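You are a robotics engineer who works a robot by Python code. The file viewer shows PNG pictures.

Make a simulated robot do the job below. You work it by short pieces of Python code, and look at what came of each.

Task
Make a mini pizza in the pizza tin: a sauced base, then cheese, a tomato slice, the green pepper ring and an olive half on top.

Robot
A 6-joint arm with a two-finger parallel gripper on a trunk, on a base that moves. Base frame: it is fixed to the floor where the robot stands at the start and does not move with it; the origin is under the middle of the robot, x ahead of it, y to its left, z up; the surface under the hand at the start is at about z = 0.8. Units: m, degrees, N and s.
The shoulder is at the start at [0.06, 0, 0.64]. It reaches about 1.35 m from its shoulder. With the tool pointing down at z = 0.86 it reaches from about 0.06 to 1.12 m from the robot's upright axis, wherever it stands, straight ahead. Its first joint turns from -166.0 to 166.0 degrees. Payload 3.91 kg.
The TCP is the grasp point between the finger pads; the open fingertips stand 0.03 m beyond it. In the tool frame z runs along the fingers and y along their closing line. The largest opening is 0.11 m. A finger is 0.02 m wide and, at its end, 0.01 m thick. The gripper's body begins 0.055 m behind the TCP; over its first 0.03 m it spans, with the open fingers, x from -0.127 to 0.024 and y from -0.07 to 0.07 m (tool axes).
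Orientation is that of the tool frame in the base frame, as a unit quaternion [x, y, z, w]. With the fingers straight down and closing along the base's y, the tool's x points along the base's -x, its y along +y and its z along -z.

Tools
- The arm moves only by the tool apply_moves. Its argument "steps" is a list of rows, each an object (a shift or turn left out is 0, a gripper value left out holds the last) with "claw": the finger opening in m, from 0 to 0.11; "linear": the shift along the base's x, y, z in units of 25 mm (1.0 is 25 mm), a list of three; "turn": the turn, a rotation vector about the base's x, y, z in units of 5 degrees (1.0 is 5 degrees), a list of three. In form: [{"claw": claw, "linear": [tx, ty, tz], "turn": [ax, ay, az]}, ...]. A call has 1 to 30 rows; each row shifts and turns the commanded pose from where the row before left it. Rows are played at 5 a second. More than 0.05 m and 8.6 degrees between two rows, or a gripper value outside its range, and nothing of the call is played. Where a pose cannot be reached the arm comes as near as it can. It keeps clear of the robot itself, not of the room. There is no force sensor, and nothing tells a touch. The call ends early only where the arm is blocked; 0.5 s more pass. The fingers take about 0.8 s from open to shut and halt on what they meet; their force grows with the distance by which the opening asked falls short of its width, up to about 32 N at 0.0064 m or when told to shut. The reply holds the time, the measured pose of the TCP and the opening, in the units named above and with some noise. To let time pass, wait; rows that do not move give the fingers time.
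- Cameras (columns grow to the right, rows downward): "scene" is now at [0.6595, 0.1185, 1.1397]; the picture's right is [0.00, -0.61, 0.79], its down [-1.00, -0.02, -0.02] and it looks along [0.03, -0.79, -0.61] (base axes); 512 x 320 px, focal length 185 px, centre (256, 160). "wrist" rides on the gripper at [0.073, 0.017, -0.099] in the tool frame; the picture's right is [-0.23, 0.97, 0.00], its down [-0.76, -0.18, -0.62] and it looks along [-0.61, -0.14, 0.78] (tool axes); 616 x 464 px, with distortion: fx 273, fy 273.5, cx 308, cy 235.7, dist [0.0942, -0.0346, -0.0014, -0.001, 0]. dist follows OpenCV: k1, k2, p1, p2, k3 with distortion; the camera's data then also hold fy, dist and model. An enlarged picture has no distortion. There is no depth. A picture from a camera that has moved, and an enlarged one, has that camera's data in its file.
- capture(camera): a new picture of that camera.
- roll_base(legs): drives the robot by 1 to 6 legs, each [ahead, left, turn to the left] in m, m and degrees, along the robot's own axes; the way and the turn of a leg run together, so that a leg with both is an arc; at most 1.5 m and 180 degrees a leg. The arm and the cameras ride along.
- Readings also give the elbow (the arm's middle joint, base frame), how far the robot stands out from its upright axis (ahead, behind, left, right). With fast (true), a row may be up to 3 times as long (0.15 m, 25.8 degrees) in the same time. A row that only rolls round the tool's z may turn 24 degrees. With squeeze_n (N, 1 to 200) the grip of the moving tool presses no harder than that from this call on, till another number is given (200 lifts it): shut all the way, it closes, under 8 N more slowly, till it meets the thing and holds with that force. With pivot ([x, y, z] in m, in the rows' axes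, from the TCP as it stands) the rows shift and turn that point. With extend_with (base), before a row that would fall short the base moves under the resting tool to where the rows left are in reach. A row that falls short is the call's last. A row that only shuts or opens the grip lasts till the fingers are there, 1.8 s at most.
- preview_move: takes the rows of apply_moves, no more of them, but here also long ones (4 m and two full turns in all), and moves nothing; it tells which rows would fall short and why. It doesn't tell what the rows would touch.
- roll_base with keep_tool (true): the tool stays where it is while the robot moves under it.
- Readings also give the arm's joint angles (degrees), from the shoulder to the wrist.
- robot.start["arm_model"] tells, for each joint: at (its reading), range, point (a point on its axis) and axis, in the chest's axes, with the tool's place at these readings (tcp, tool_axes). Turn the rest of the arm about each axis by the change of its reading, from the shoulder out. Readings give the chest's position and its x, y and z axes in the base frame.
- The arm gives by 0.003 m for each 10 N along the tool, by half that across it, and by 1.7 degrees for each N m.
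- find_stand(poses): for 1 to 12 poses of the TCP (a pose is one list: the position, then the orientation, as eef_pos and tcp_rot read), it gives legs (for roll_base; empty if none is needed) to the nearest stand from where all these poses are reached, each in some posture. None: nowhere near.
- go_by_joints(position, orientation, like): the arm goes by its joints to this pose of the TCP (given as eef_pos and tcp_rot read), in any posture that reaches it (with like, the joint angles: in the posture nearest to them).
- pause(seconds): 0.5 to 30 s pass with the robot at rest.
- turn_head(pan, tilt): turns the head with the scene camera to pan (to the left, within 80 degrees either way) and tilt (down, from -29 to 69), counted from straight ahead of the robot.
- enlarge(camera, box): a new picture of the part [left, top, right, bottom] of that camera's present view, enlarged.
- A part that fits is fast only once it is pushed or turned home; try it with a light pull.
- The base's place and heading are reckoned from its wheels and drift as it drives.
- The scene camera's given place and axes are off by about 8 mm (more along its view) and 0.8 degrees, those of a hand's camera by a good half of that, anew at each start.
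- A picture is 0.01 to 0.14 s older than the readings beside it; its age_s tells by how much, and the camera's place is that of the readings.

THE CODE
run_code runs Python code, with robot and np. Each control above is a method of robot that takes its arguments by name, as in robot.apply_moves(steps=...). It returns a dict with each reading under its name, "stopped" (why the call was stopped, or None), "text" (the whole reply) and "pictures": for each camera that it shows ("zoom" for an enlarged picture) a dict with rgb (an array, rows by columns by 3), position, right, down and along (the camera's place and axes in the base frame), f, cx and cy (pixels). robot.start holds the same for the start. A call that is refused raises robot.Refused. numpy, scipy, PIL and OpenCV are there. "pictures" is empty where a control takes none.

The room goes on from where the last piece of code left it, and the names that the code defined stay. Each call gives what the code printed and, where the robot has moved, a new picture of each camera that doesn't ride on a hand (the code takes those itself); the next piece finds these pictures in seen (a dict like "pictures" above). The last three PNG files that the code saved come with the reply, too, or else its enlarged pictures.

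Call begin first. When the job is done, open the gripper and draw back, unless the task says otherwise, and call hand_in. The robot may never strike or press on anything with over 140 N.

Request:
begin()

```text
The code runs in /workdir/runs/start0.
clock: 0.0
eef_pos: [0.5474, 0.1983, 1.0717]
tcp_rot: [0.0, 1.0, 0.0, 0.001]
width: 0.1098
joint angles: [-22.1, -6.9, 0.0, 97.1, 0.0, 89.7, 22.1]
elbow: [0.0385, -0.0064, 1.2347]
robot x, y, heading: [-0.0034, 0.002, 0.1]
stands out: [0.676, 0.305, 0.305, 0.305]
chest position: [0.0612, 0.0005, 0.6393]
chest axes: [[1.0, 0.0, -0.0023], [0.0, 1.0, -0.0006], [0.0023, 0.0006, 1.0]]
head pan, tilt: [-52.1, -1.5]
at 0 s; pictures: scene
```

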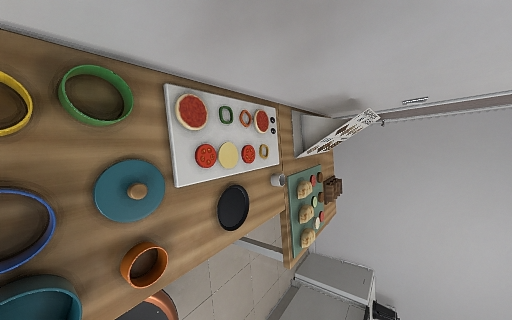

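```python
print(robot.start.keys())
for k,v in robot.start.items():
    if k!='pictures': print(k,v)
from PIL import Image
import cv2
def save(p,name,scale=1):
    im=Image.fromarray(p['rgb'] if isinstance(p,dict) else p)
    if scale!=1: im=im.resize((int(im.width*scale),int(im.height*scale)),Image.LANCZOS)
    im.save(name)
r=robot.capture(camera='wrist'); w0=r['pictures']['wrist']; save(w0,'w0.png',1.5)
print({k:v for k,v in w0.items() if k!='rgb'})
r=robot.enlarge(camera='scene',box=[150,70,310,240]); z0=r['pictures']['zoom']; save(z0,'z0.png')
print({k:v for k,v in z0.items() if k!='rgb'}, z0['rgb'].shape)
r=robot.capture(camera='scene'); s0=r['pictures']['scene']; save(s0,'s0.png',2.5)
print({k:v for k,v in s0.items() if k!='rgb'})
```

```text
dict_keys(['stopped', 'text', 'clock', 'eef_pos', 'tcp_rot', 'width', 'joint angles', 'elbow', 'robot x, y, heading', 'stands out', 'chest position', 'chest axes', 'head pan, tilt', 'pictures', 'arm_model'])
stopped None
text clock: 0.0
eef_pos: [0.5474, 0.1983, 1.0717]
tcp_rot: [0.0, 1.0, 0.0, 0.001]
width: 0.1098
joint angles: [-22.1, -6.9, 0.0, 97.1, 0.0, 89.7, 22.1]
elbow: [0.0385, -0.0064, 1.2347]
robot x, y, heading: [-0.0034, 0.002, 0.1]
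stands out: [0.676, 0.305, 0.305, 0.305]
chest position: [0.0612, 0.0005, 0.6393]
chest axes: [[1.0, 0.0, -0.0023], [0.0, 1.0, -0.0006], [0.0023, 0.0006, 1.0]]
head pan, tilt: [-52.1, -1.5]
clock 0.0
eef_pos [0.5474, 0.1983, 1.0717]
tcp_rot [0.0, 1.0, 0.0, 0.001]
width 0.1098
joint angles [-22.1, -6.9, 0.0, 97.1, 0.0, 89.7, 22.1]
elbow [0.0385, -0.0064, 1.2347]
robot x, y, heading [-0.0034, 0.002, 0.1]
stands out [0.676, 0.305, 0.305, 0.305]
chest position [0.0612, 0.0005, 0.6393]
chest axes [[1.0, 0.0, -0.0023], [0.0, 1.0, -0.0006], [0.0023, 0.0006, 1.0]]
head pan, tilt [-52.1, -1.5]
arm_model {'at': [-22.12, -6.87, 0.0, 97.12, -0.03, 89.66, 22.13], 'range': [[-164.0, 164.0], [-84.0, 118.0], [0.0, 0.0], [2.0, 147.0], [-164.0, 164.0], [-115.0, 115.0], [-172.0, 172.0]], 'point': [[-0.0011, -0.0003, -0.1493], [-0.0015, -0.0004, 0.0007], [-0.0216, -0.0085, 0.1772], [-0.026, -0.0101, 0.5947], [0.1363, 0.0559, 0.6405], [0.481, 0.196, 0.6398], [0.4813, 0.1961, 0.5698]], 'axis': [[0.0023, 0.0006, -1.0], [-0.3766, 0.9264, -0.0004], [0.0, 0.0, 0.0], [-0.3766, 0.9264, -0.0004], [0.9264, 0.3766, -0.0021], [-0.3766, 0.9264, -0.0008], [0.0038, 0.0007, -1.0]], 'slides': [False, False, False, False, False, False, False], 'tcp': [0.4818, 0.1962, 0.4348], 'tool_axes': [[-1.0, 0.0001, -0.0038], [0.0001, 1.0, 0.0007], [0.0038, 0.0007, -1.0]]}
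{'position': array([0.4741, 0.2143, 1.1703]), 'right': array([ 2.266e-01,  9.740e-01, -6.000e-04]), 'down': array([ 0.7622, -0.1769,  0.6227]), 'along': array([ 0.6064, -0.1416, -0.7825]), 'f': 273.0, 'cx': 308.0, 'cy': 235.7, 'fy': 273.5, 'dist': array([ 0.0942, -0.0346, -0.0014, -0.001 ,  0.    ]), 'model': 'radial', 'age_s': 0.029}
{'position': array([0.6595, 0.1185, 1.1397]), 'right': array([ 6.000e-04, -6.134e-01,  7.898e-01]), 'down': array([-0.9997, -0.0205, -0.0151]), 'along': array([ 0.0255, -0.7895, -0.6132]), 'f': 348.8, 'cx': 304.9, 'cy': 169.4, 'age_s': 0.029} (320, 512, 3)
{'position': array([0.6595, 0.1185, 1.1397]), 'right': array([ 6.000e-04, -6.134e-01,  7.898e-01]), 'down': array([-0.9997, -0.0205, -0.0151]), 'along': array([ 0.0255, -0.7895, -0.6132]), 'f': 185.3, 'cx': 256.0, 'cy': 160.0, 'age_s': 0.029}
at 0 s; pictures: w0.png, z0.png, s0.png
```

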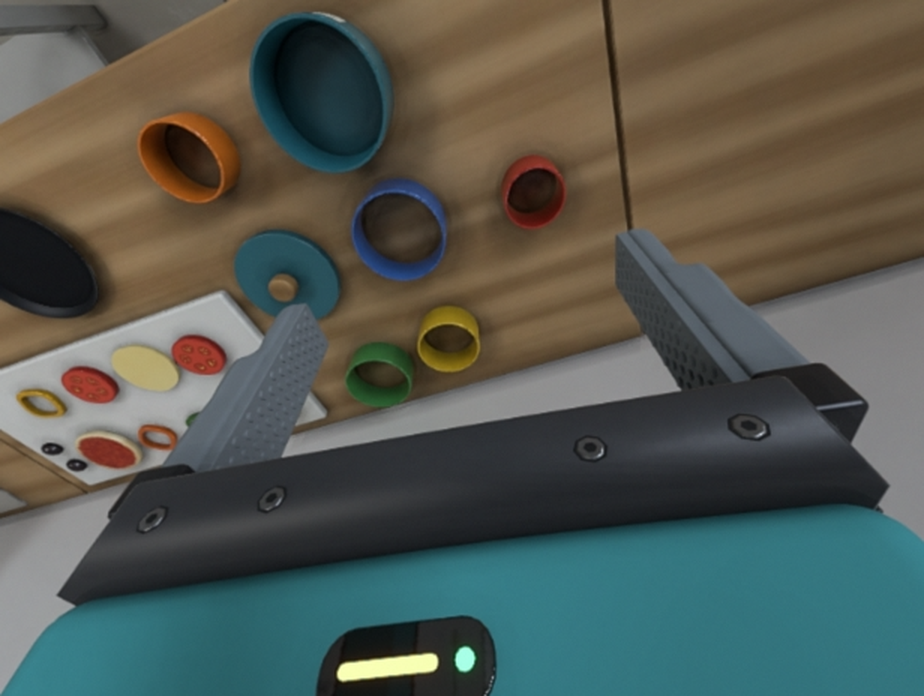

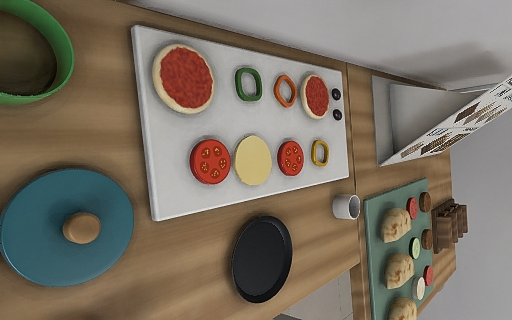

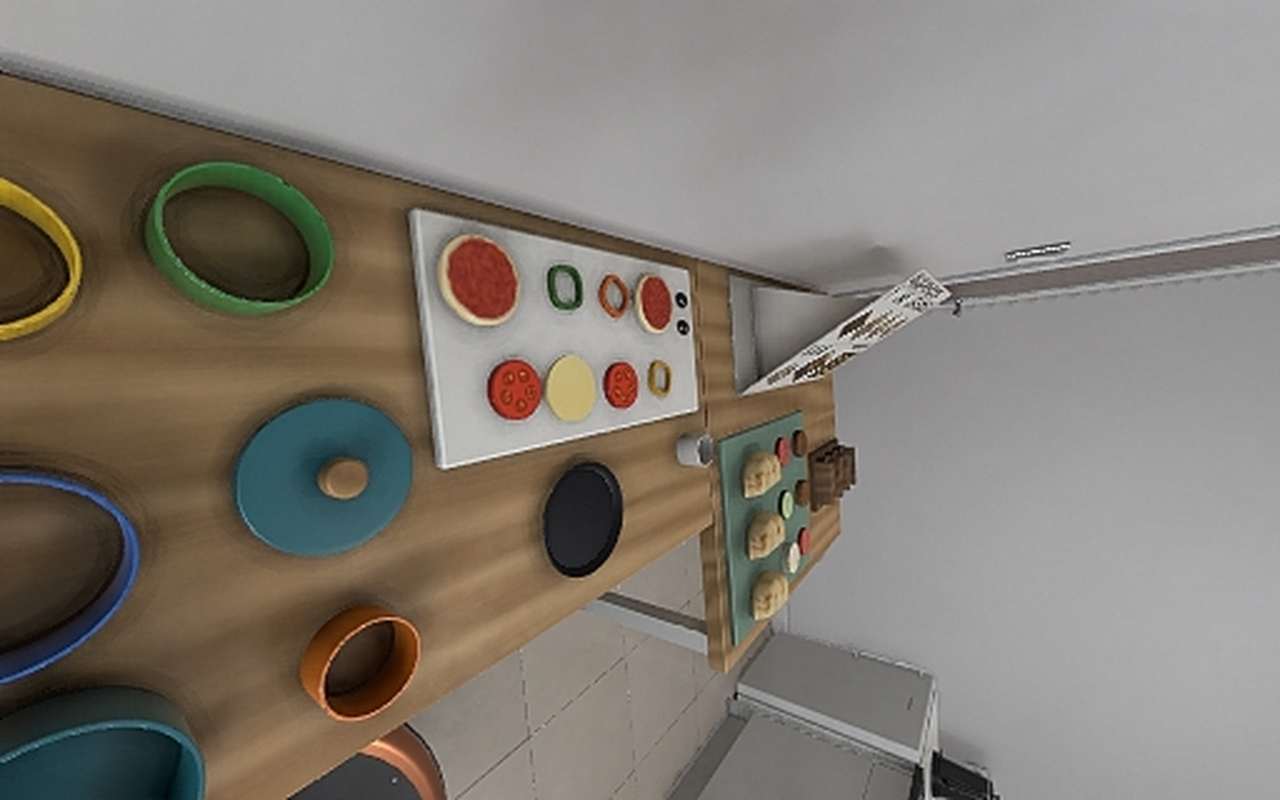

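```python
from scipy.spatial.transform import Rotation as R
def ray(p,u,v):
    if 'dist' in p and p.get('dist') is not None and np.any(p['dist']):
        K=np.array([[p['f'],0,p['cx']],[0,p.get('fy',p['f']),p['cy']],[0,0,1]])
        xy=cv2.undistortPoints(np.array([[[u,v]]],float),K,np.array(p['dist']))[0,0]
    else:
        xy=[(u-p['cx'])/p['f'],(v-p['cy'])/p.get('fy',p['f'])]
    d=np.array(p['along'])+xy[0]*np.array(p['right'])+xy[1]*np.array(p['down'])
    return d/np.linalg.norm(d)
def hit(p,u,v,z=0.8):
    d=ray(p,u,v); o=np.array(p['position']); return o+d*(z-o[2])/d[2]
def proj(p,X):
    X=np.atleast_2d(X)-np.array(p['position'])
    c=np.stack([X@p['right'],X@p['down'],X@p['along']],1)
    K=np.array([[p['f'],0,p['cx']],[0,p.get('fy',p['f']),p['cy']],[0,0,1]])
    dist=np.array(p['dist']) if p.get('dist') is not None else np.zeros(5)
    return cv2.projectPoints(c,np.zeros(3),np.zeros(3),K,dist)[0][:,0]
def tri(obs):
    A=np.zeros((3,3));b=np.zeros(3)
    for p,u,v in obs:
        d=ray(p,u,v);M=np.eye(3)-np.outer(d,d);A+=M;b+=M@np.array(p['position'])
    X=np.linalg.solve(A,b)
    res=[np.linalg.norm(np.cross(X-np.array(p['position']),ray(p,u,v))) for p,u,v in obs]
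    return X,np.round(res,4)
np.set_printoptions(precision=4,suppress=True)
pts={'base1':(184,78),'green':(248,84),'orange':(285,91),'base2':(315,96),'ol1':(336,94),'ol2':(337,114),'tom1':(210,161),'cheese':(253,160),'tom2':(291,158),'yel':(320,153),'tin':(262,259),'cup':(346,207),'b1':(132,26),'b2':(342,71),'b3':(349,177),'b4':(154,221),'knob':(82,228)}
for k,(u,v) in pts.items(): print(k,hit(z0,u,v,0.81))
print(tri([(z0,210,161),(w0,199/1.5,354/1.5)]))
print(tri([(z0,253,160),(w0,145/1.5,368/1.5)]))
print(tri([(z0,291,158),(w0,90/1.5,384/1.5)]))
print(tri([(z0,154,221),(w0,224/1.5,291/1.5)]))
print(tri([(z0,132,26),(w0,327/1.5,413/1.5)]))
print(tri([(z0,82,228),(w0,283/1.5,288/1.5)]))
```

```text
base1 [ 0.7668 -0.0949  0.81  ]
green [ 0.7801 -0.1871  0.81  ]
orange [ 0.7855 -0.259   0.81  ]
base2 [ 0.792  -0.3324  0.81  ]
ol1 [ 0.8072 -0.3947  0.81  ]
ol2 [ 0.7724 -0.3978  0.81  ]
tom1 [ 0.6792 -0.1293  0.81  ]
cheese [ 0.6831 -0.1965  0.81  ]
tom2 [ 0.6893 -0.2727  0.81  ]
yel [ 0.7009 -0.3462  0.81  ]
tin [ 0.5527 -0.2136  0.81  ]
cup [ 0.6076 -0.4275  0.81  ]
b1 [ 0.8035 -0.039   0.81  ]
b2 [ 0.8527 -0.4147  0.81  ]
b3 [ 0.6619 -0.4383  0.81  ]
b4 [ 0.6173 -0.0631  0.81  ]
knob [0.6175 0.0005 0.81  ]
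(array([ 0.6784, -0.1141,  0.8285]), array([0.0011, 0.0011]))
(array([ 0.6818, -0.1758,  0.8305]), array([0.0008, 0.0008]))
(array([ 0.6874, -0.2428,  0.8331]), array([0.0016, 0.0016]))
(array([ 0.6197, -0.0538,  0.8219]), array([0.0025, 0.0025]))
(array([ 0.8008, -0.034 ,  0.8173]), array([0.0015, 0.0015]))
(array([0.6215, 0.0116, 0.8372]), array([0.0014, 0.0014]))
at 0 s; pictures: none, as the robot has not moved
```

```python
r=robot.apply_moves(steps=[{"linear":[-1,0,0.5]}])
print(r['text'])
for k,p in r['pictures'].items(): print(k,{a:b for a,b in p.items() if a!='rgb'})
```

```text
clock: 1.5
eef_pos: [0.5207, 0.1962, 1.0848]
tcp_rot: [0.0, 1.0, 0.0, 0.0]
width: 0.1098
joint angles: [-23.1, -9.1, 0.0, 97.7, 0.0, 91.3, 23.1]
elbow: [0.0149, -0.0185, 1.2322]
joints allow a turn about the tool's z of: [150.0, -190.0]
robot x, y, heading: [-0.0034, 0.002, 0.1]
stands out: [0.65, 0.305, 0.305, 0.305]
chest position: [0.061, 0.0004, 0.6393]
chest axes: [[1.0, 0.0, -0.0021], [0.0, 1.0, -0.0005], [0.0021, 0.0005, 1.0]]
head pan, tilt: [-52.1, -1.5]
at 1 s; pictures: scene
```

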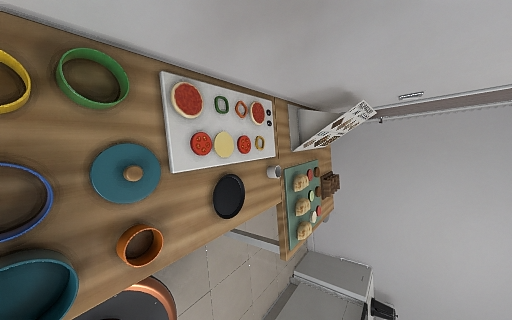

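```python
p=seen['scene']; print({a:b for a,b in p.items() if a!='rgb'})
Rt=R.from_quat(r['tcp_rot']).as_matrix()
print(Rt.T@(p['position']-np.array(r['eef_pos'])), Rt.T@p['along'],Rt.T@p['right'],Rt.T@p['down'])
print(r.keys())
```

```text
{'position': array([0.6333, 0.1173, 1.1536]), 'right': array([ 0.001, -0.613,  0.79 ]), 'down': array([-0.9997, -0.0204, -0.0146]), 'along': array([ 0.0251, -0.7898, -0.6129]), 'f': 185.3, 'cx': 256.0, 'cy': 160.0, 'age_s': 0.049}
[-0.1126 -0.0789 -0.0688] [-0.0251 -0.7898  0.6129] [-0.001 -0.613 -0.79 ] [ 0.9997 -0.0204  0.0146]
dict_keys(['stopped', 'text', 'clock', 'eef_pos', 'tcp_rot', 'width', 'joint angles', 'elbow', "joints allow a turn about the tool's z of", 'robot x, y, heading', 'stands out', 'chest position', 'chest axes', 'head pan, tilt', 'pictures'])
at 1 s; pictures: none, as the robot has not moved
```

```python
def state(r):
    global cur
    cur=r
    return np.array(r['eef_pos']),R.from_quat(r['tcp_rot'])
def intool(p,r):
    Rt=R.from_quat(r['tcp_rot']).as_matrix()
    return Rt.T@(p['position']-np.array(r['eef_pos'])), Rt.T@p['along'],Rt.T@p['right'],Rt.T@p['down']
r=robot.turn_head(pan=0,tilt=0); print(r['text'])
c=robot.capture(camera='scene'); p=c['pictures']['scene']; print(intool(p,r)); save(p,'a.png',2)
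r=robot.turn_head(pan=0,tilt=50); print(r['text'])
c=robot.capture(camera='scene'); p=c['pictures']['scene']; print(intool(p,r)); save(p,'b.png',2)
c=robot.capture(camera='wrist'); save(c['pictures']['wrist'],'c.png',1.5)
```

```text
clock: 3.1
eef_pos: [0.5207, 0.1963, 1.0849]
tcp_rot: [0.0, 1.0, -0.001, 0.0]
width: 0.1098
joint angles: [-23.1, -9.1, 0.0, 97.7, 0.0, 91.3, 23.1]
elbow: [0.0149, -0.0185, 1.2322]
robot x, y, heading: [-0.0034, 0.002, 0.1]
stands out: [0.647, 0.305, 0.305, 0.305]
chest position: [0.0611, 0.0004, 0.6393]
chest axes: [[1.0, 0.0, -0.0021], [0.0, 1.0, -0.0005], [0.0021, 0.0005, 1.0]]
head pan, tilt: [0.1, 0.0]
(array([-0.1099, -0.0001, -0.0294]), array([0.0024, 0.0025, 1.    ]), array([ 0.0001, -1.    ,  0.0025]), array([ 1.    ,  0.0001, -0.0024]))
clock: 4.4
eef_pos: [0.5207, 0.1962, 1.0849]
tcp_rot: [0.0, 1.0, -0.001, 0.0]
width: 0.1098
joint angles: [-23.1, -9.1, 0.0, 97.7, 0.0, 91.3, 23.1]
elbow: [0.0149, -0.0185, 1.2322]
robot x, y, heading: [-0.0034, 0.002, 0.1]
stands out: [0.631, 0.305, 0.305, 0.305]
chest position: [0.0611, 0.0004, 0.6393]
chest axes: [[1.0, 0.0, -0.0021], [0.0, 1.0, -0.0005], [0.0021, 0.0005, 1.0]]
head pan, tilt: [0.1, 30.0]
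cut short: leg 1
(array([-0.0563,  0.    , -0.0305]), array([0.5021, 0.0023, 0.8648]), array([ 0.0001, -1.    ,  0.0027]), array([ 0.8648, -0.0012, -0.5021]))
at 4 s; pictures: scene, a.png, b.png, c.png
```

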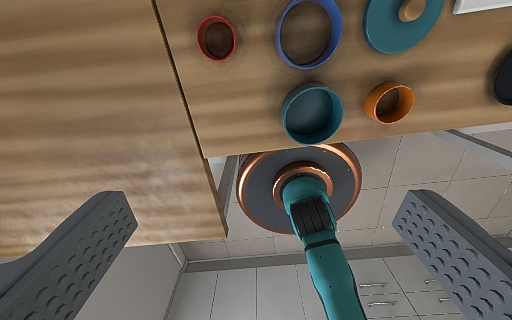

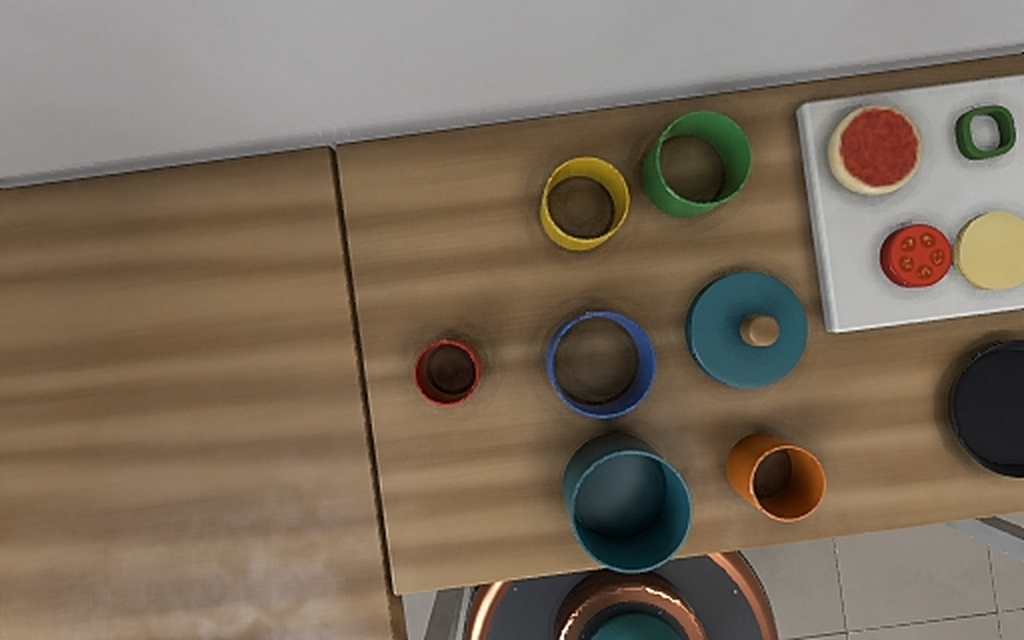

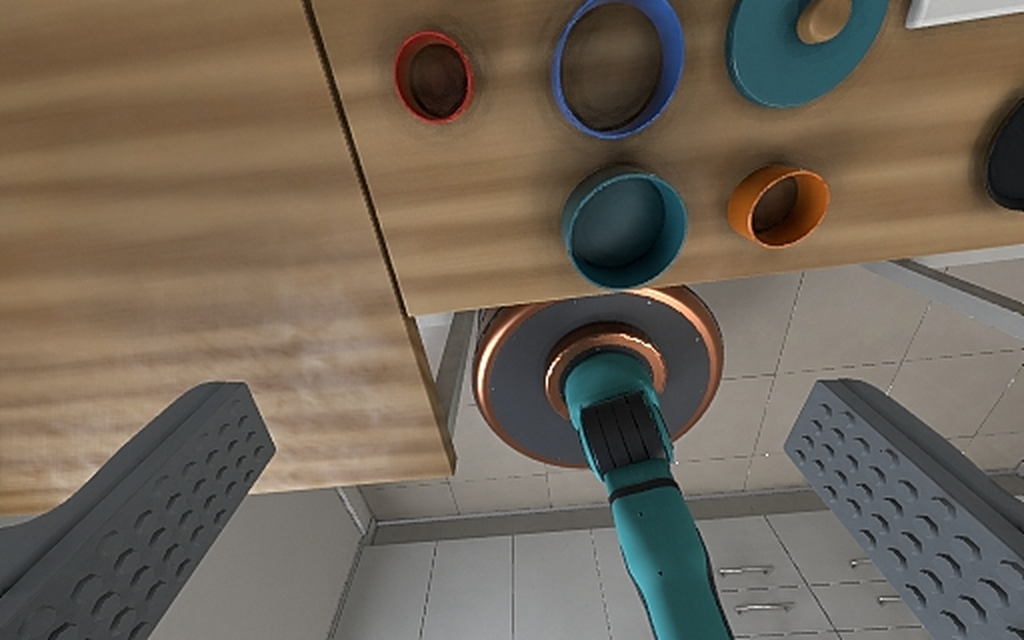

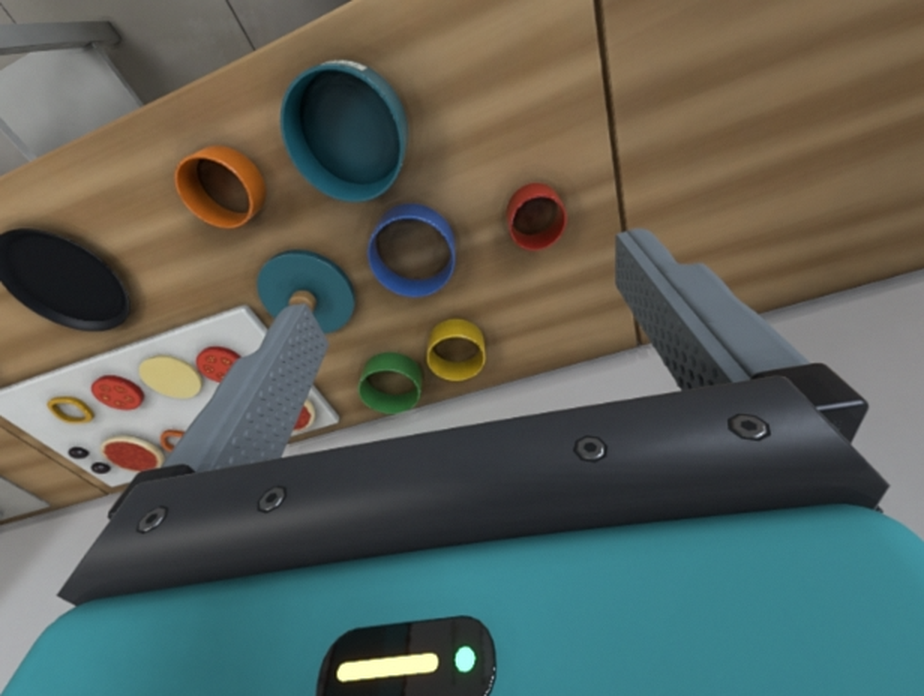

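```python
r=robot.turn_head(pan=0,tilt=0)
cmdP=np.array(r['eef_pos']); cmdR=R.from_quat([0,1,0,0])
def now():
    c=robot.pause(seconds=0.5); return c
def move(P=None,Rn=None,claw=None,step=0.03,ang=6,quiet=False,**kw):
    """straight line from the measured pose to P,Rn"""
    global cur
    P0=np.array(cur['eef_pos']);R0=R.from_quat(cur['tcp_rot'])
    P=P0 if P is None else np.array(P,float); Rn=R0 if Rn is None else Rn
    dv=(Rn*R0.inv()).as_rotvec(degrees=True); dp=P-P0
    n=int(max(1,np.ceil(np.linalg.norm(dp)/step),np.ceil(np.linalg.norm(dv)/ang)))
    row={"linear":list(map(float,dp/n/0.025)),"turn":list(map(float,dv/n/5))}
    if claw is not None: row['claw']=float(claw)
    left=n
    while left>0:
        m=min(left,30); cur=robot.apply_moves(steps=[row]*m,**kw); left-=m
        if cur['stopped']: print('STOPPED',cur['stopped']); break
    e=np.array(cur['eef_pos'])-P; a=np.degrees((R.from_quat(cur['tcp_rot'])*Rn.inv()).magnitude())
    if not quiet: print('at',cur['eef_pos'],'err',e,'ang',round(a,2),'w',cur['width'],'t',cur['clock'])
    return cur
def cap(cam): 
    c=robot.capture(camera=cam); return c['pictures'][cam]
def zoom(cam,box):
    c=robot.enlarge(camera=cam,box=[int(b) for b in box]); return c['pictures']['zoom']
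cur=r
Rdown=R.from_quat([0,1,0,0])
move([0.56,-0.10,1.05],Rdown)
A=cap('scene'); save(A,'a.png',2); Aw=cap('wrist')
move([0.56,-0.30,1.05],Rdown)
B=cap('scene'); save(B,'b.png',2); Bw=cap('wrist'); save(Bw,'c.png',1.5)
print(cur['text'])
```

```text
at [0.5614, -0.1, 1.0497] err [ 0.0014  0.     -0.0003] ang 0.0 w 0.1098 t 9.1
at [0.5596, -0.2994, 1.0487] err [-0.0004  0.0006 -0.0013] ang 0.11 w 0.1098 t 11.1
clock: 11.1
eef_pos: [0.5596, -0.2994, 1.0487]
tcp_rot: [0.0, 1.0, 0.001, 0.0]
width: 0.1098
joint angles: [31.0, -1.6, 0.0, 94.0, 0.1, 87.5, -31.0]
elbow: [0.0876, -0.0144, 1.2353]
joints allow a turn about the tool's z of: [200.0, -140.0]
robot x, y, heading: [-0.0034, 0.002, 0.1]
stands out: [0.686, 0.305, 0.305, 0.369]
chest position: [0.0621, -0.0009, 0.6391]
chest axes: [[1.0, 0.0001, -0.0026], [-0.0001, 1.0, 0.001], [0.0026, -0.001, 1.0]]
head pan, tilt: [0.1, -0.1]
at 11 s; pictures: scene, a.png, b.png, c.png
```

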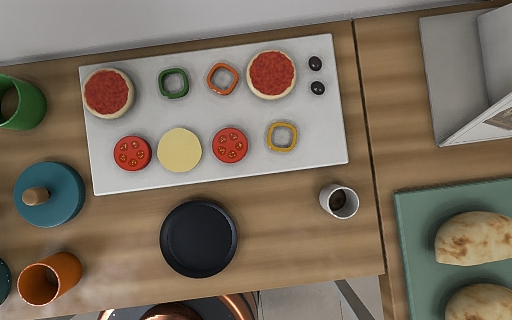

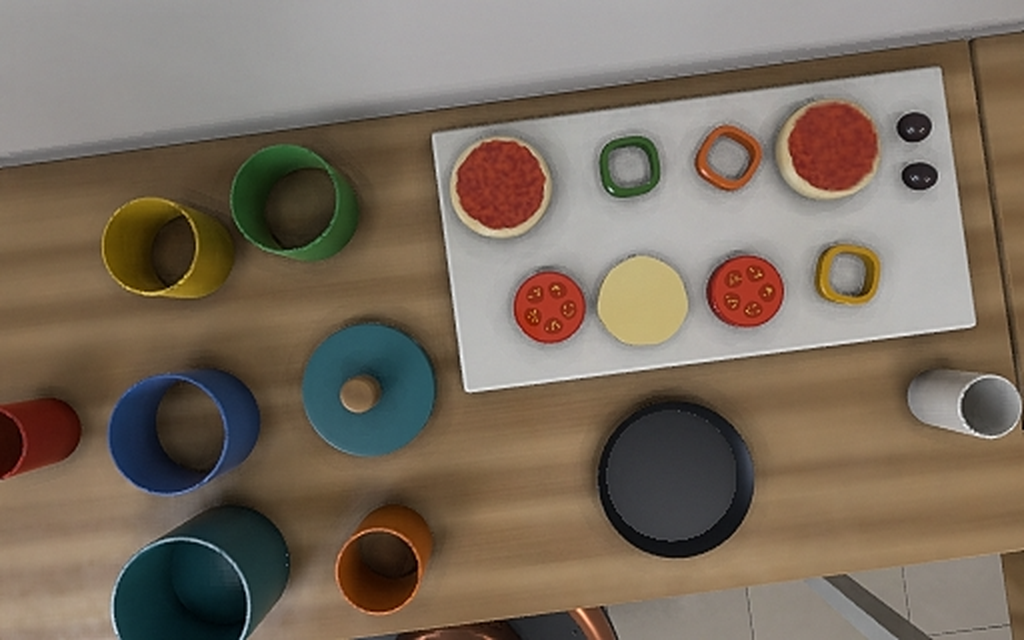

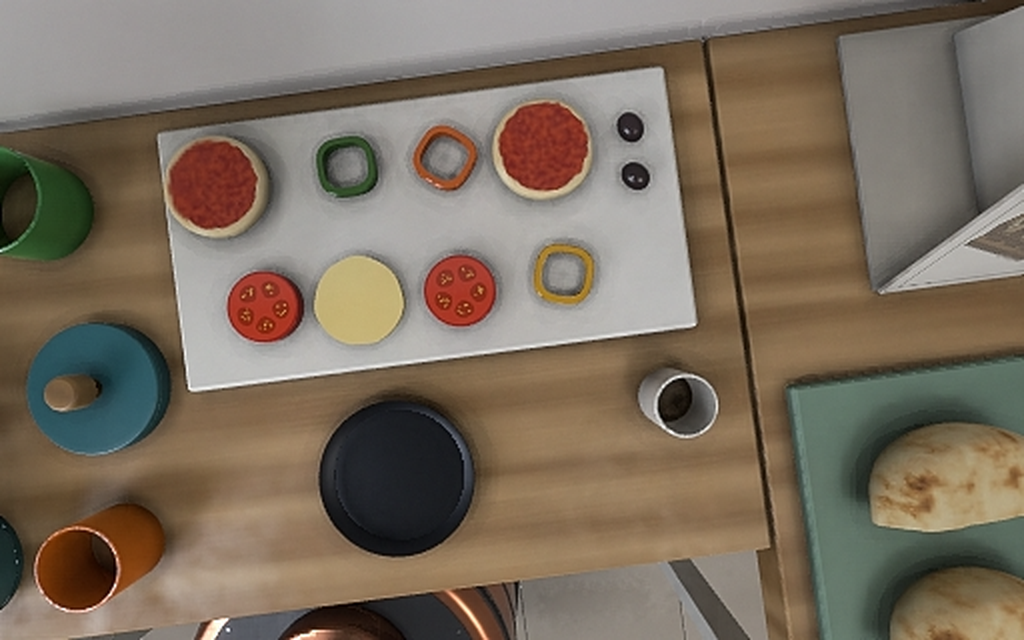

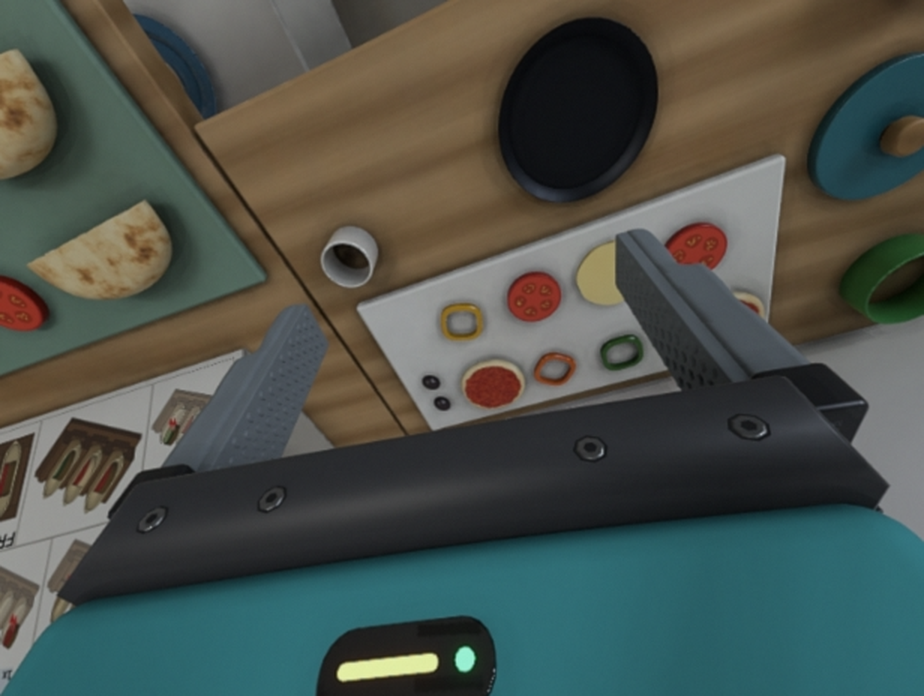

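```python
pa={'base1':(501,185),'green':(630,165),'orange':(729,157),'base2':(832,146),'ol1':(914,127),'ol2':(920,176),'tom1':(549.5,306.5),'cheese':(643,300),'tom2':(747,290),'yel':(848,274),'tin':(677,479),'cup':(991,406),'b1':(434,134),'b2':(940,68),'b3':(974,325),'b4':(466,390),'knob':(359,394),'wall':(970,40),'orangecup':(380,570),'greencup':(283,202)}
pb={'base1':(213,185),'green':(346,165),'orange':(445,157),'base2':(543,146),'ol1':(630,127),'ol2':(635,176),'tom1':(263,306.5),'cheese':(358.5,300),'tom2':(460,290),'yel':(564,274),'tin':(396,479),'cup':(688,406),'b1':(158,134),'b2':(663,68),'b3':(695,325),'b4':(189,390),'knob':(62,394),'wall':(705,40),'orangecup':(78,570)}
for k in pb:
    print(k,tri([(A,pa[k][0]/2,pa[k][1]/2),(B,pb[k][0]/2,pb[k][1]/2)]))
Z1=zoom('scene',[240,30,340,110]); save(Z1,'a.png',2)
Z2=zoom('scene',[105,110,255,190]); save(Z2,'b.png',2)
Z3=zoom('scene',[70,50,245,130]); save(Z3,'c.png',2)
```

```text
base1 (array([ 0.7627, -0.0915,  0.824 ]), array([0.0005, 0.0005]))
green (array([ 0.7783, -0.1815,  0.8195]), array([0.0005, 0.0005]))
orange (array([ 0.784 , -0.2509,  0.8189]), array([0.0005, 0.0005]))
base2 (array([ 0.7898, -0.3194,  0.8229]), array([0.0005, 0.0005]))
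ol1 (array([ 0.8054, -0.381 ,  0.8181]), array([0.0005, 0.0005]))
ol2 (array([ 0.7705, -0.3842,  0.819 ]), array([0.0006, 0.0006]))
tom1 (array([ 0.6791, -0.125 ,  0.8222]), array([0.0007, 0.0007]))
cheese (array([ 0.6837, -0.1905,  0.8199]), array([0.0007, 0.0007]))
tom2 (array([ 0.6906, -0.2619,  0.8217]), array([0.0007, 0.0007]))
yel (array([ 0.702 , -0.3345,  0.8186]), array([0.0007, 0.0007]))
tin (array([ 0.5572, -0.2159,  0.8166]), array([0.0008, 0.0008]))
cup (array([ 0.6133, -0.4136,  0.8352]), array([0.0007, 0.0007]))
b1 (array([ 0.8031, -0.0433,  0.8135]), array([0.0004, 0.0004]))
b2 (array([ 0.8513, -0.407 ,  0.8113]), array([0.0005, 0.0005]))
b3 (array([ 0.6662, -0.4287,  0.8139]), array([0.0007, 0.0007]))
b4 (array([ 0.6196, -0.0661,  0.8136]), array([0.0009, 0.0009]))
knob (array([0.6204, 0.0029, 0.832 ]), array([0.0009, 0.0009]))
wall (array([ 0.8807, -0.4435,  0.7991]), array([0.0005, 0.0005]))
orangecup (array([ 0.505 , -0.0121,  0.8353]), array([0.001, 0.001]))
at 11 s; pictures: a.png, b.png, c.png
```

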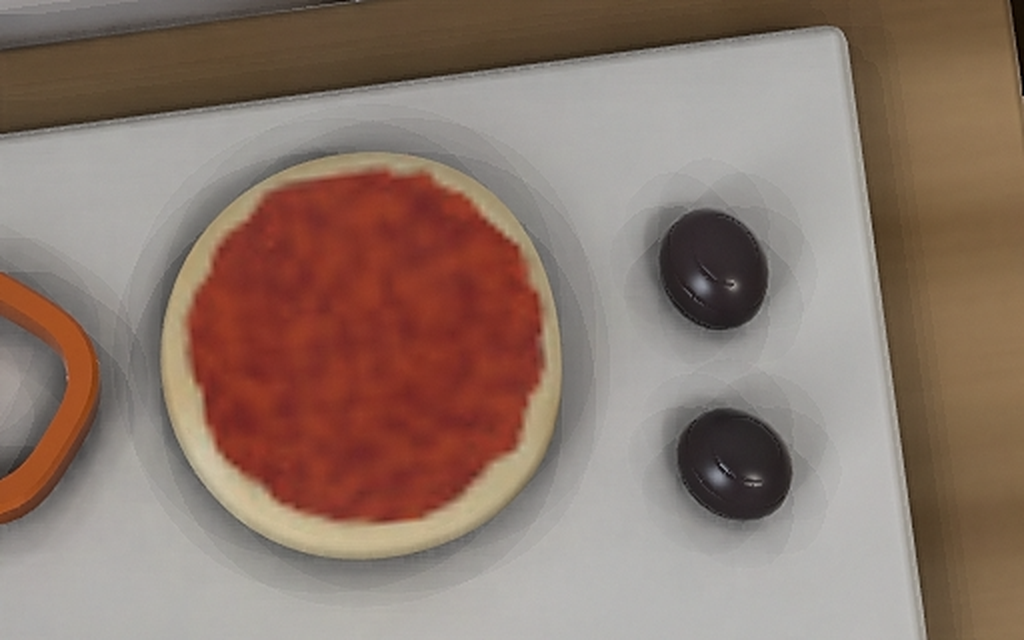

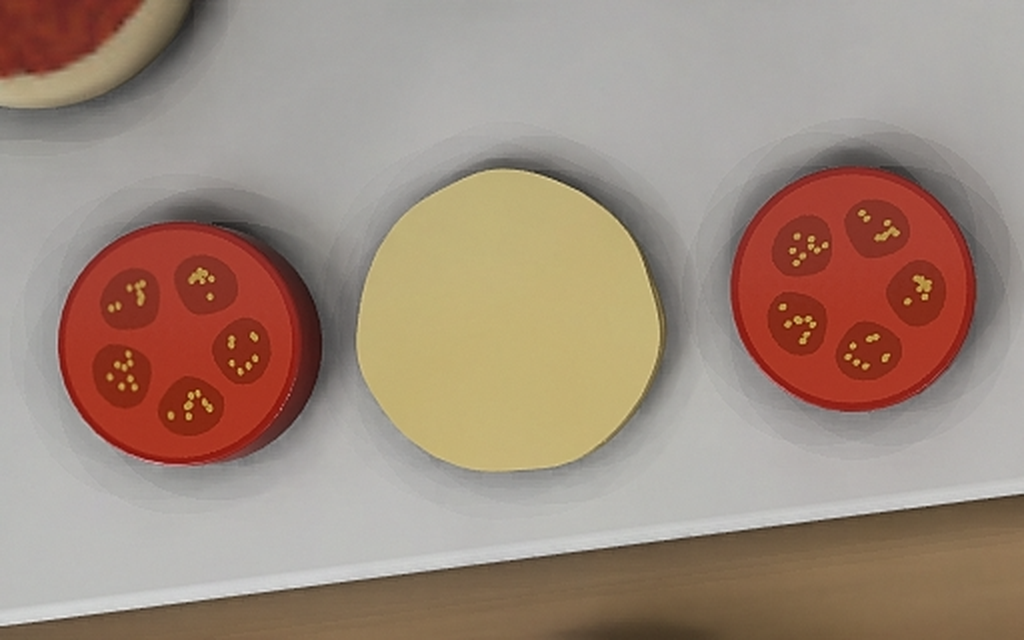

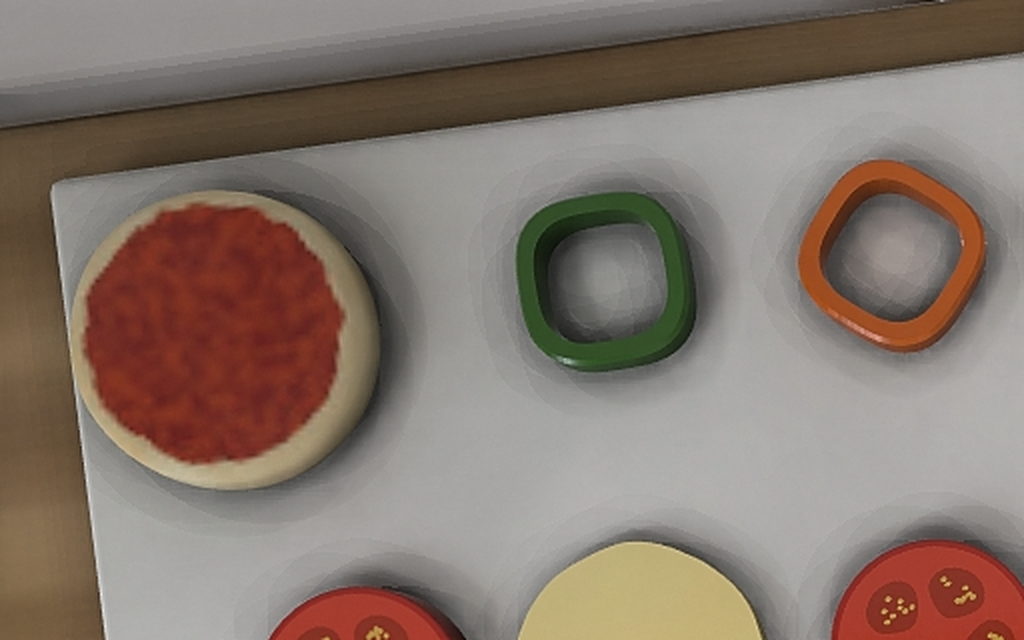

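```python
def Rz(psi): return R.from_euler('z',psi,degrees=True)*Rdown
views=[]
def view(cam='scene'):
    c=robot.capture(camera=cam); p=dict(c['pictures'][cam]); p['P']=np.array(cur['eef_pos']); p['R']=R.from_quat(cur['tcp_rot']); p['cam']=cam; p['head']=cur['head pan, tilt']
    return p
def ahead(r=None):
    r=r or cur
    x,y,h=r['robot x, y, heading']; h=np.radians(h)
    return r['stands out'][0]-((r['eef_pos'][0]-x)*np.cos(h)+(r['eef_pos'][1]-y)*np.sin(h))
for psi in [0,30,60,90,105,120]:
    c=np.array([0.66,-0.22,1.03])-0.09*np.array([np.cos(np.radians(psi)),np.sin(np.radians(psi)),0])
    c[0]=min(c[0],0.66)
    move(c,Rz(psi),quiet=True); cur=robot.pause(seconds=0.5)
    print(psi,cur['eef_pos'],cur['stands out'],round(ahead(),4),cur['joint angles'])
    views.append(view()); views.append(view('wrist'))
save(views[6],'a.png',2); save(views[7],'b.png',1.5)
```

```text
0 [0.5696, -0.2188, 1.032] [0.697, 0.305, 0.305, 0.305] 0.1244 [23.3, -4.2, 0.0, 98.5, 0.0, 85.6, -23.3]
30 [0.5821, -0.2656, 1.0287] [0.71, 0.305, 0.305, 0.332] 0.125 [27.1, -1.2, 0.0, 95.8, 0.1, 85.3, -57.1]
60 [0.6161, -0.2989, 1.0295] [0.709, 0.305, 0.305, 0.379] 0.09 [28.4, 3.0, 0.0, 91.0, 0.1, 85.8, -88.5]
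90 [0.6582, -0.3091, 1.0315] [0.729, 0.305, 0.305, 0.411] 0.0679 [27.4, 7.4, 0.0, 85.6, 0.2, 87.1, -117.1]
105 [0.6591, -0.3078, 1.029] [0.731, 0.305, 0.305, 0.408] 0.069 [27.2, 7.3, 0.0, 85.9, 0.1, 86.4, -132.5]
120 [0.6621, -0.2976, 1.0301] [0.728, 0.305, 0.305, 0.394] 0.063 [26.3, 6.9, 0.0, 86.3, 0.0, 86.3, -146.3]
at 23 s; pictures: scene, a.png, b.png
```

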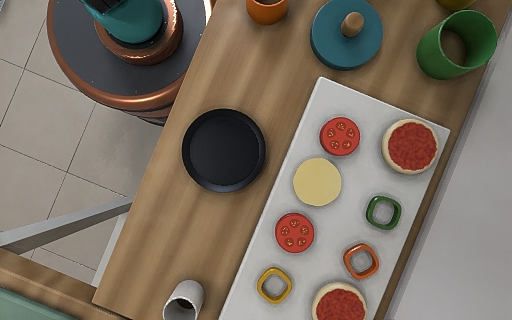

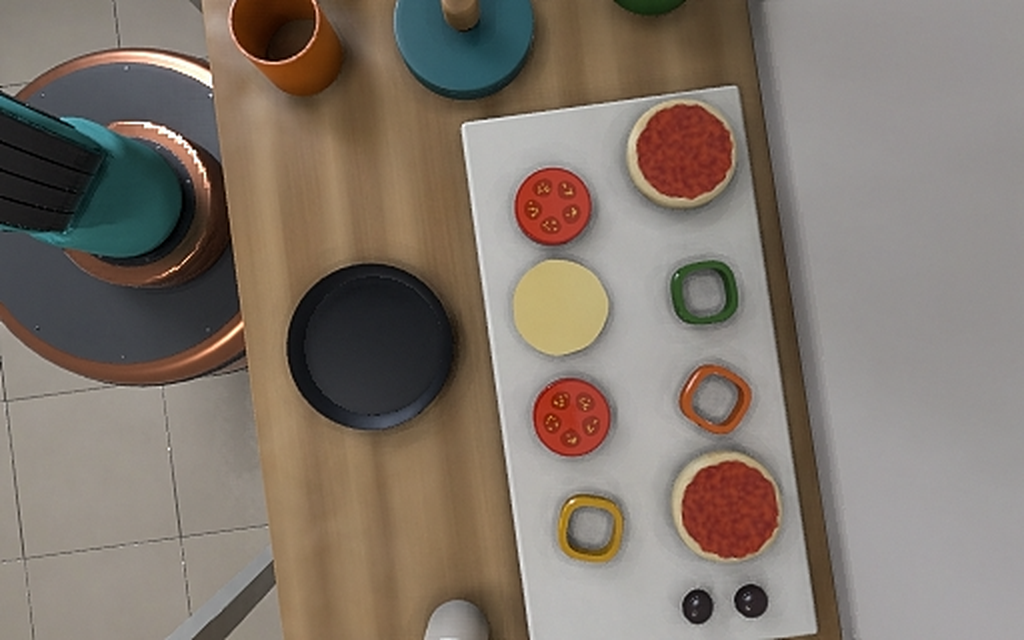

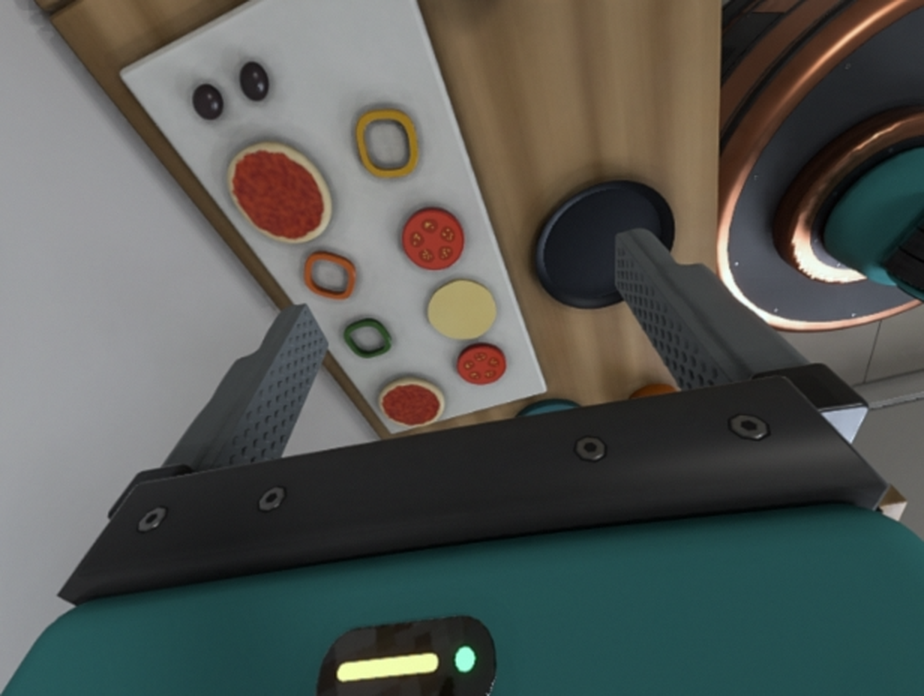

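```python
move([0.66,-0.28,1.03],Rz(135),quiet=True); cur=robot.pause(seconds=0.5); print(135,round(ahead(),4),cur['joint angles'])
move([0.66,-0.28,1.03],Rz(90),claw=0.06,quiet=True); cur=robot.pause(seconds=0.5); print('90 w',cur['width'],round(ahead(),4))
move([0.58,-0.2,1.03],Rz(0),claw=0.11,quiet=True)
for psi in [-45,-90,-105,-120,-135,-150,-165,-180]:
    c=np.array([0.66,-0.22,1.03])-0.09*np.array([np.cos(np.radians(psi)),np.sin(np.radians(psi)),0])
    c[0]=min(c[0],0.69)
    move(c,Rz(psi),quiet=True); cur=robot.pause(seconds=0.5)
    print(psi,cur['eef_pos'],cur['stands out'],round(ahead(),4),cur['joint angles'])
    if psi in(-45,-90,-135,-180): views.append(view()); views.append(view('wrist'))
save(views[-2],'a.png',2); save(views[-1],'b.png',1.5)
```

```text
135 0.0589 [24.9, 6.0, 0.0, 87.2, -0.3, 86.6, -159.9]
90 w 0.0605 0.0523
-45 [0.5961, -0.1564, 1.03] [0.71, 0.305, 0.305, 0.305] 0.1108 [16.3, -3.7, 0.0, 98.2, -0.1, 85.7, 28.7]
-90 [0.6598, -0.1303, 1.0304] [0.73, 0.305, 0.305, 0.305] 0.067 [12.3, 1.3, 0.0, 92.8, 0.1, 85.5, 77.7]
-105 [0.6828, -0.1337, 1.0301] [0.754, 0.305, 0.305, 0.305] 0.068 [12.1, 3.7, 0.0, 90.2, 0.1, 86.0, 92.9]
-120 [0.6882, -0.1402, 1.0305] [0.767, 0.305, 0.305, 0.305] 0.0756 [12.7, 4.5, 0.0, 89.2, 0.2, 86.3, 107.0]
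-135 [0.6922, -0.1576, 1.0293] [0.782, 0.305, 0.305, 0.305] 0.0867 [14.0, 5.0, 0.0, 88.7, -0.2, 86.1, 121.4]
-150 [0.6905, -0.175, 1.0305] [0.788, 0.305, 0.305, 0.305] 0.0944 [15.4, 5.3, 0.0, 88.2, -0.2, 86.3, 134.2]
-165 [0.6893, -0.1962, 1.0303] [0.791, 0.305, 0.305, 0.305] 0.0986 [17.3, 5.9, 0.0, 87.6, -0.1, 86.5, 148.1]
-180 [0.6919, -0.2187, 1.0277] [0.791, 0.305, 0.305, 0.305] 0.0961 [19.2, 6.6, 0.0, 86.9, 0.0, 86.0, 160.8]
at 47 s; pictures: scene, a.png, b.png
```

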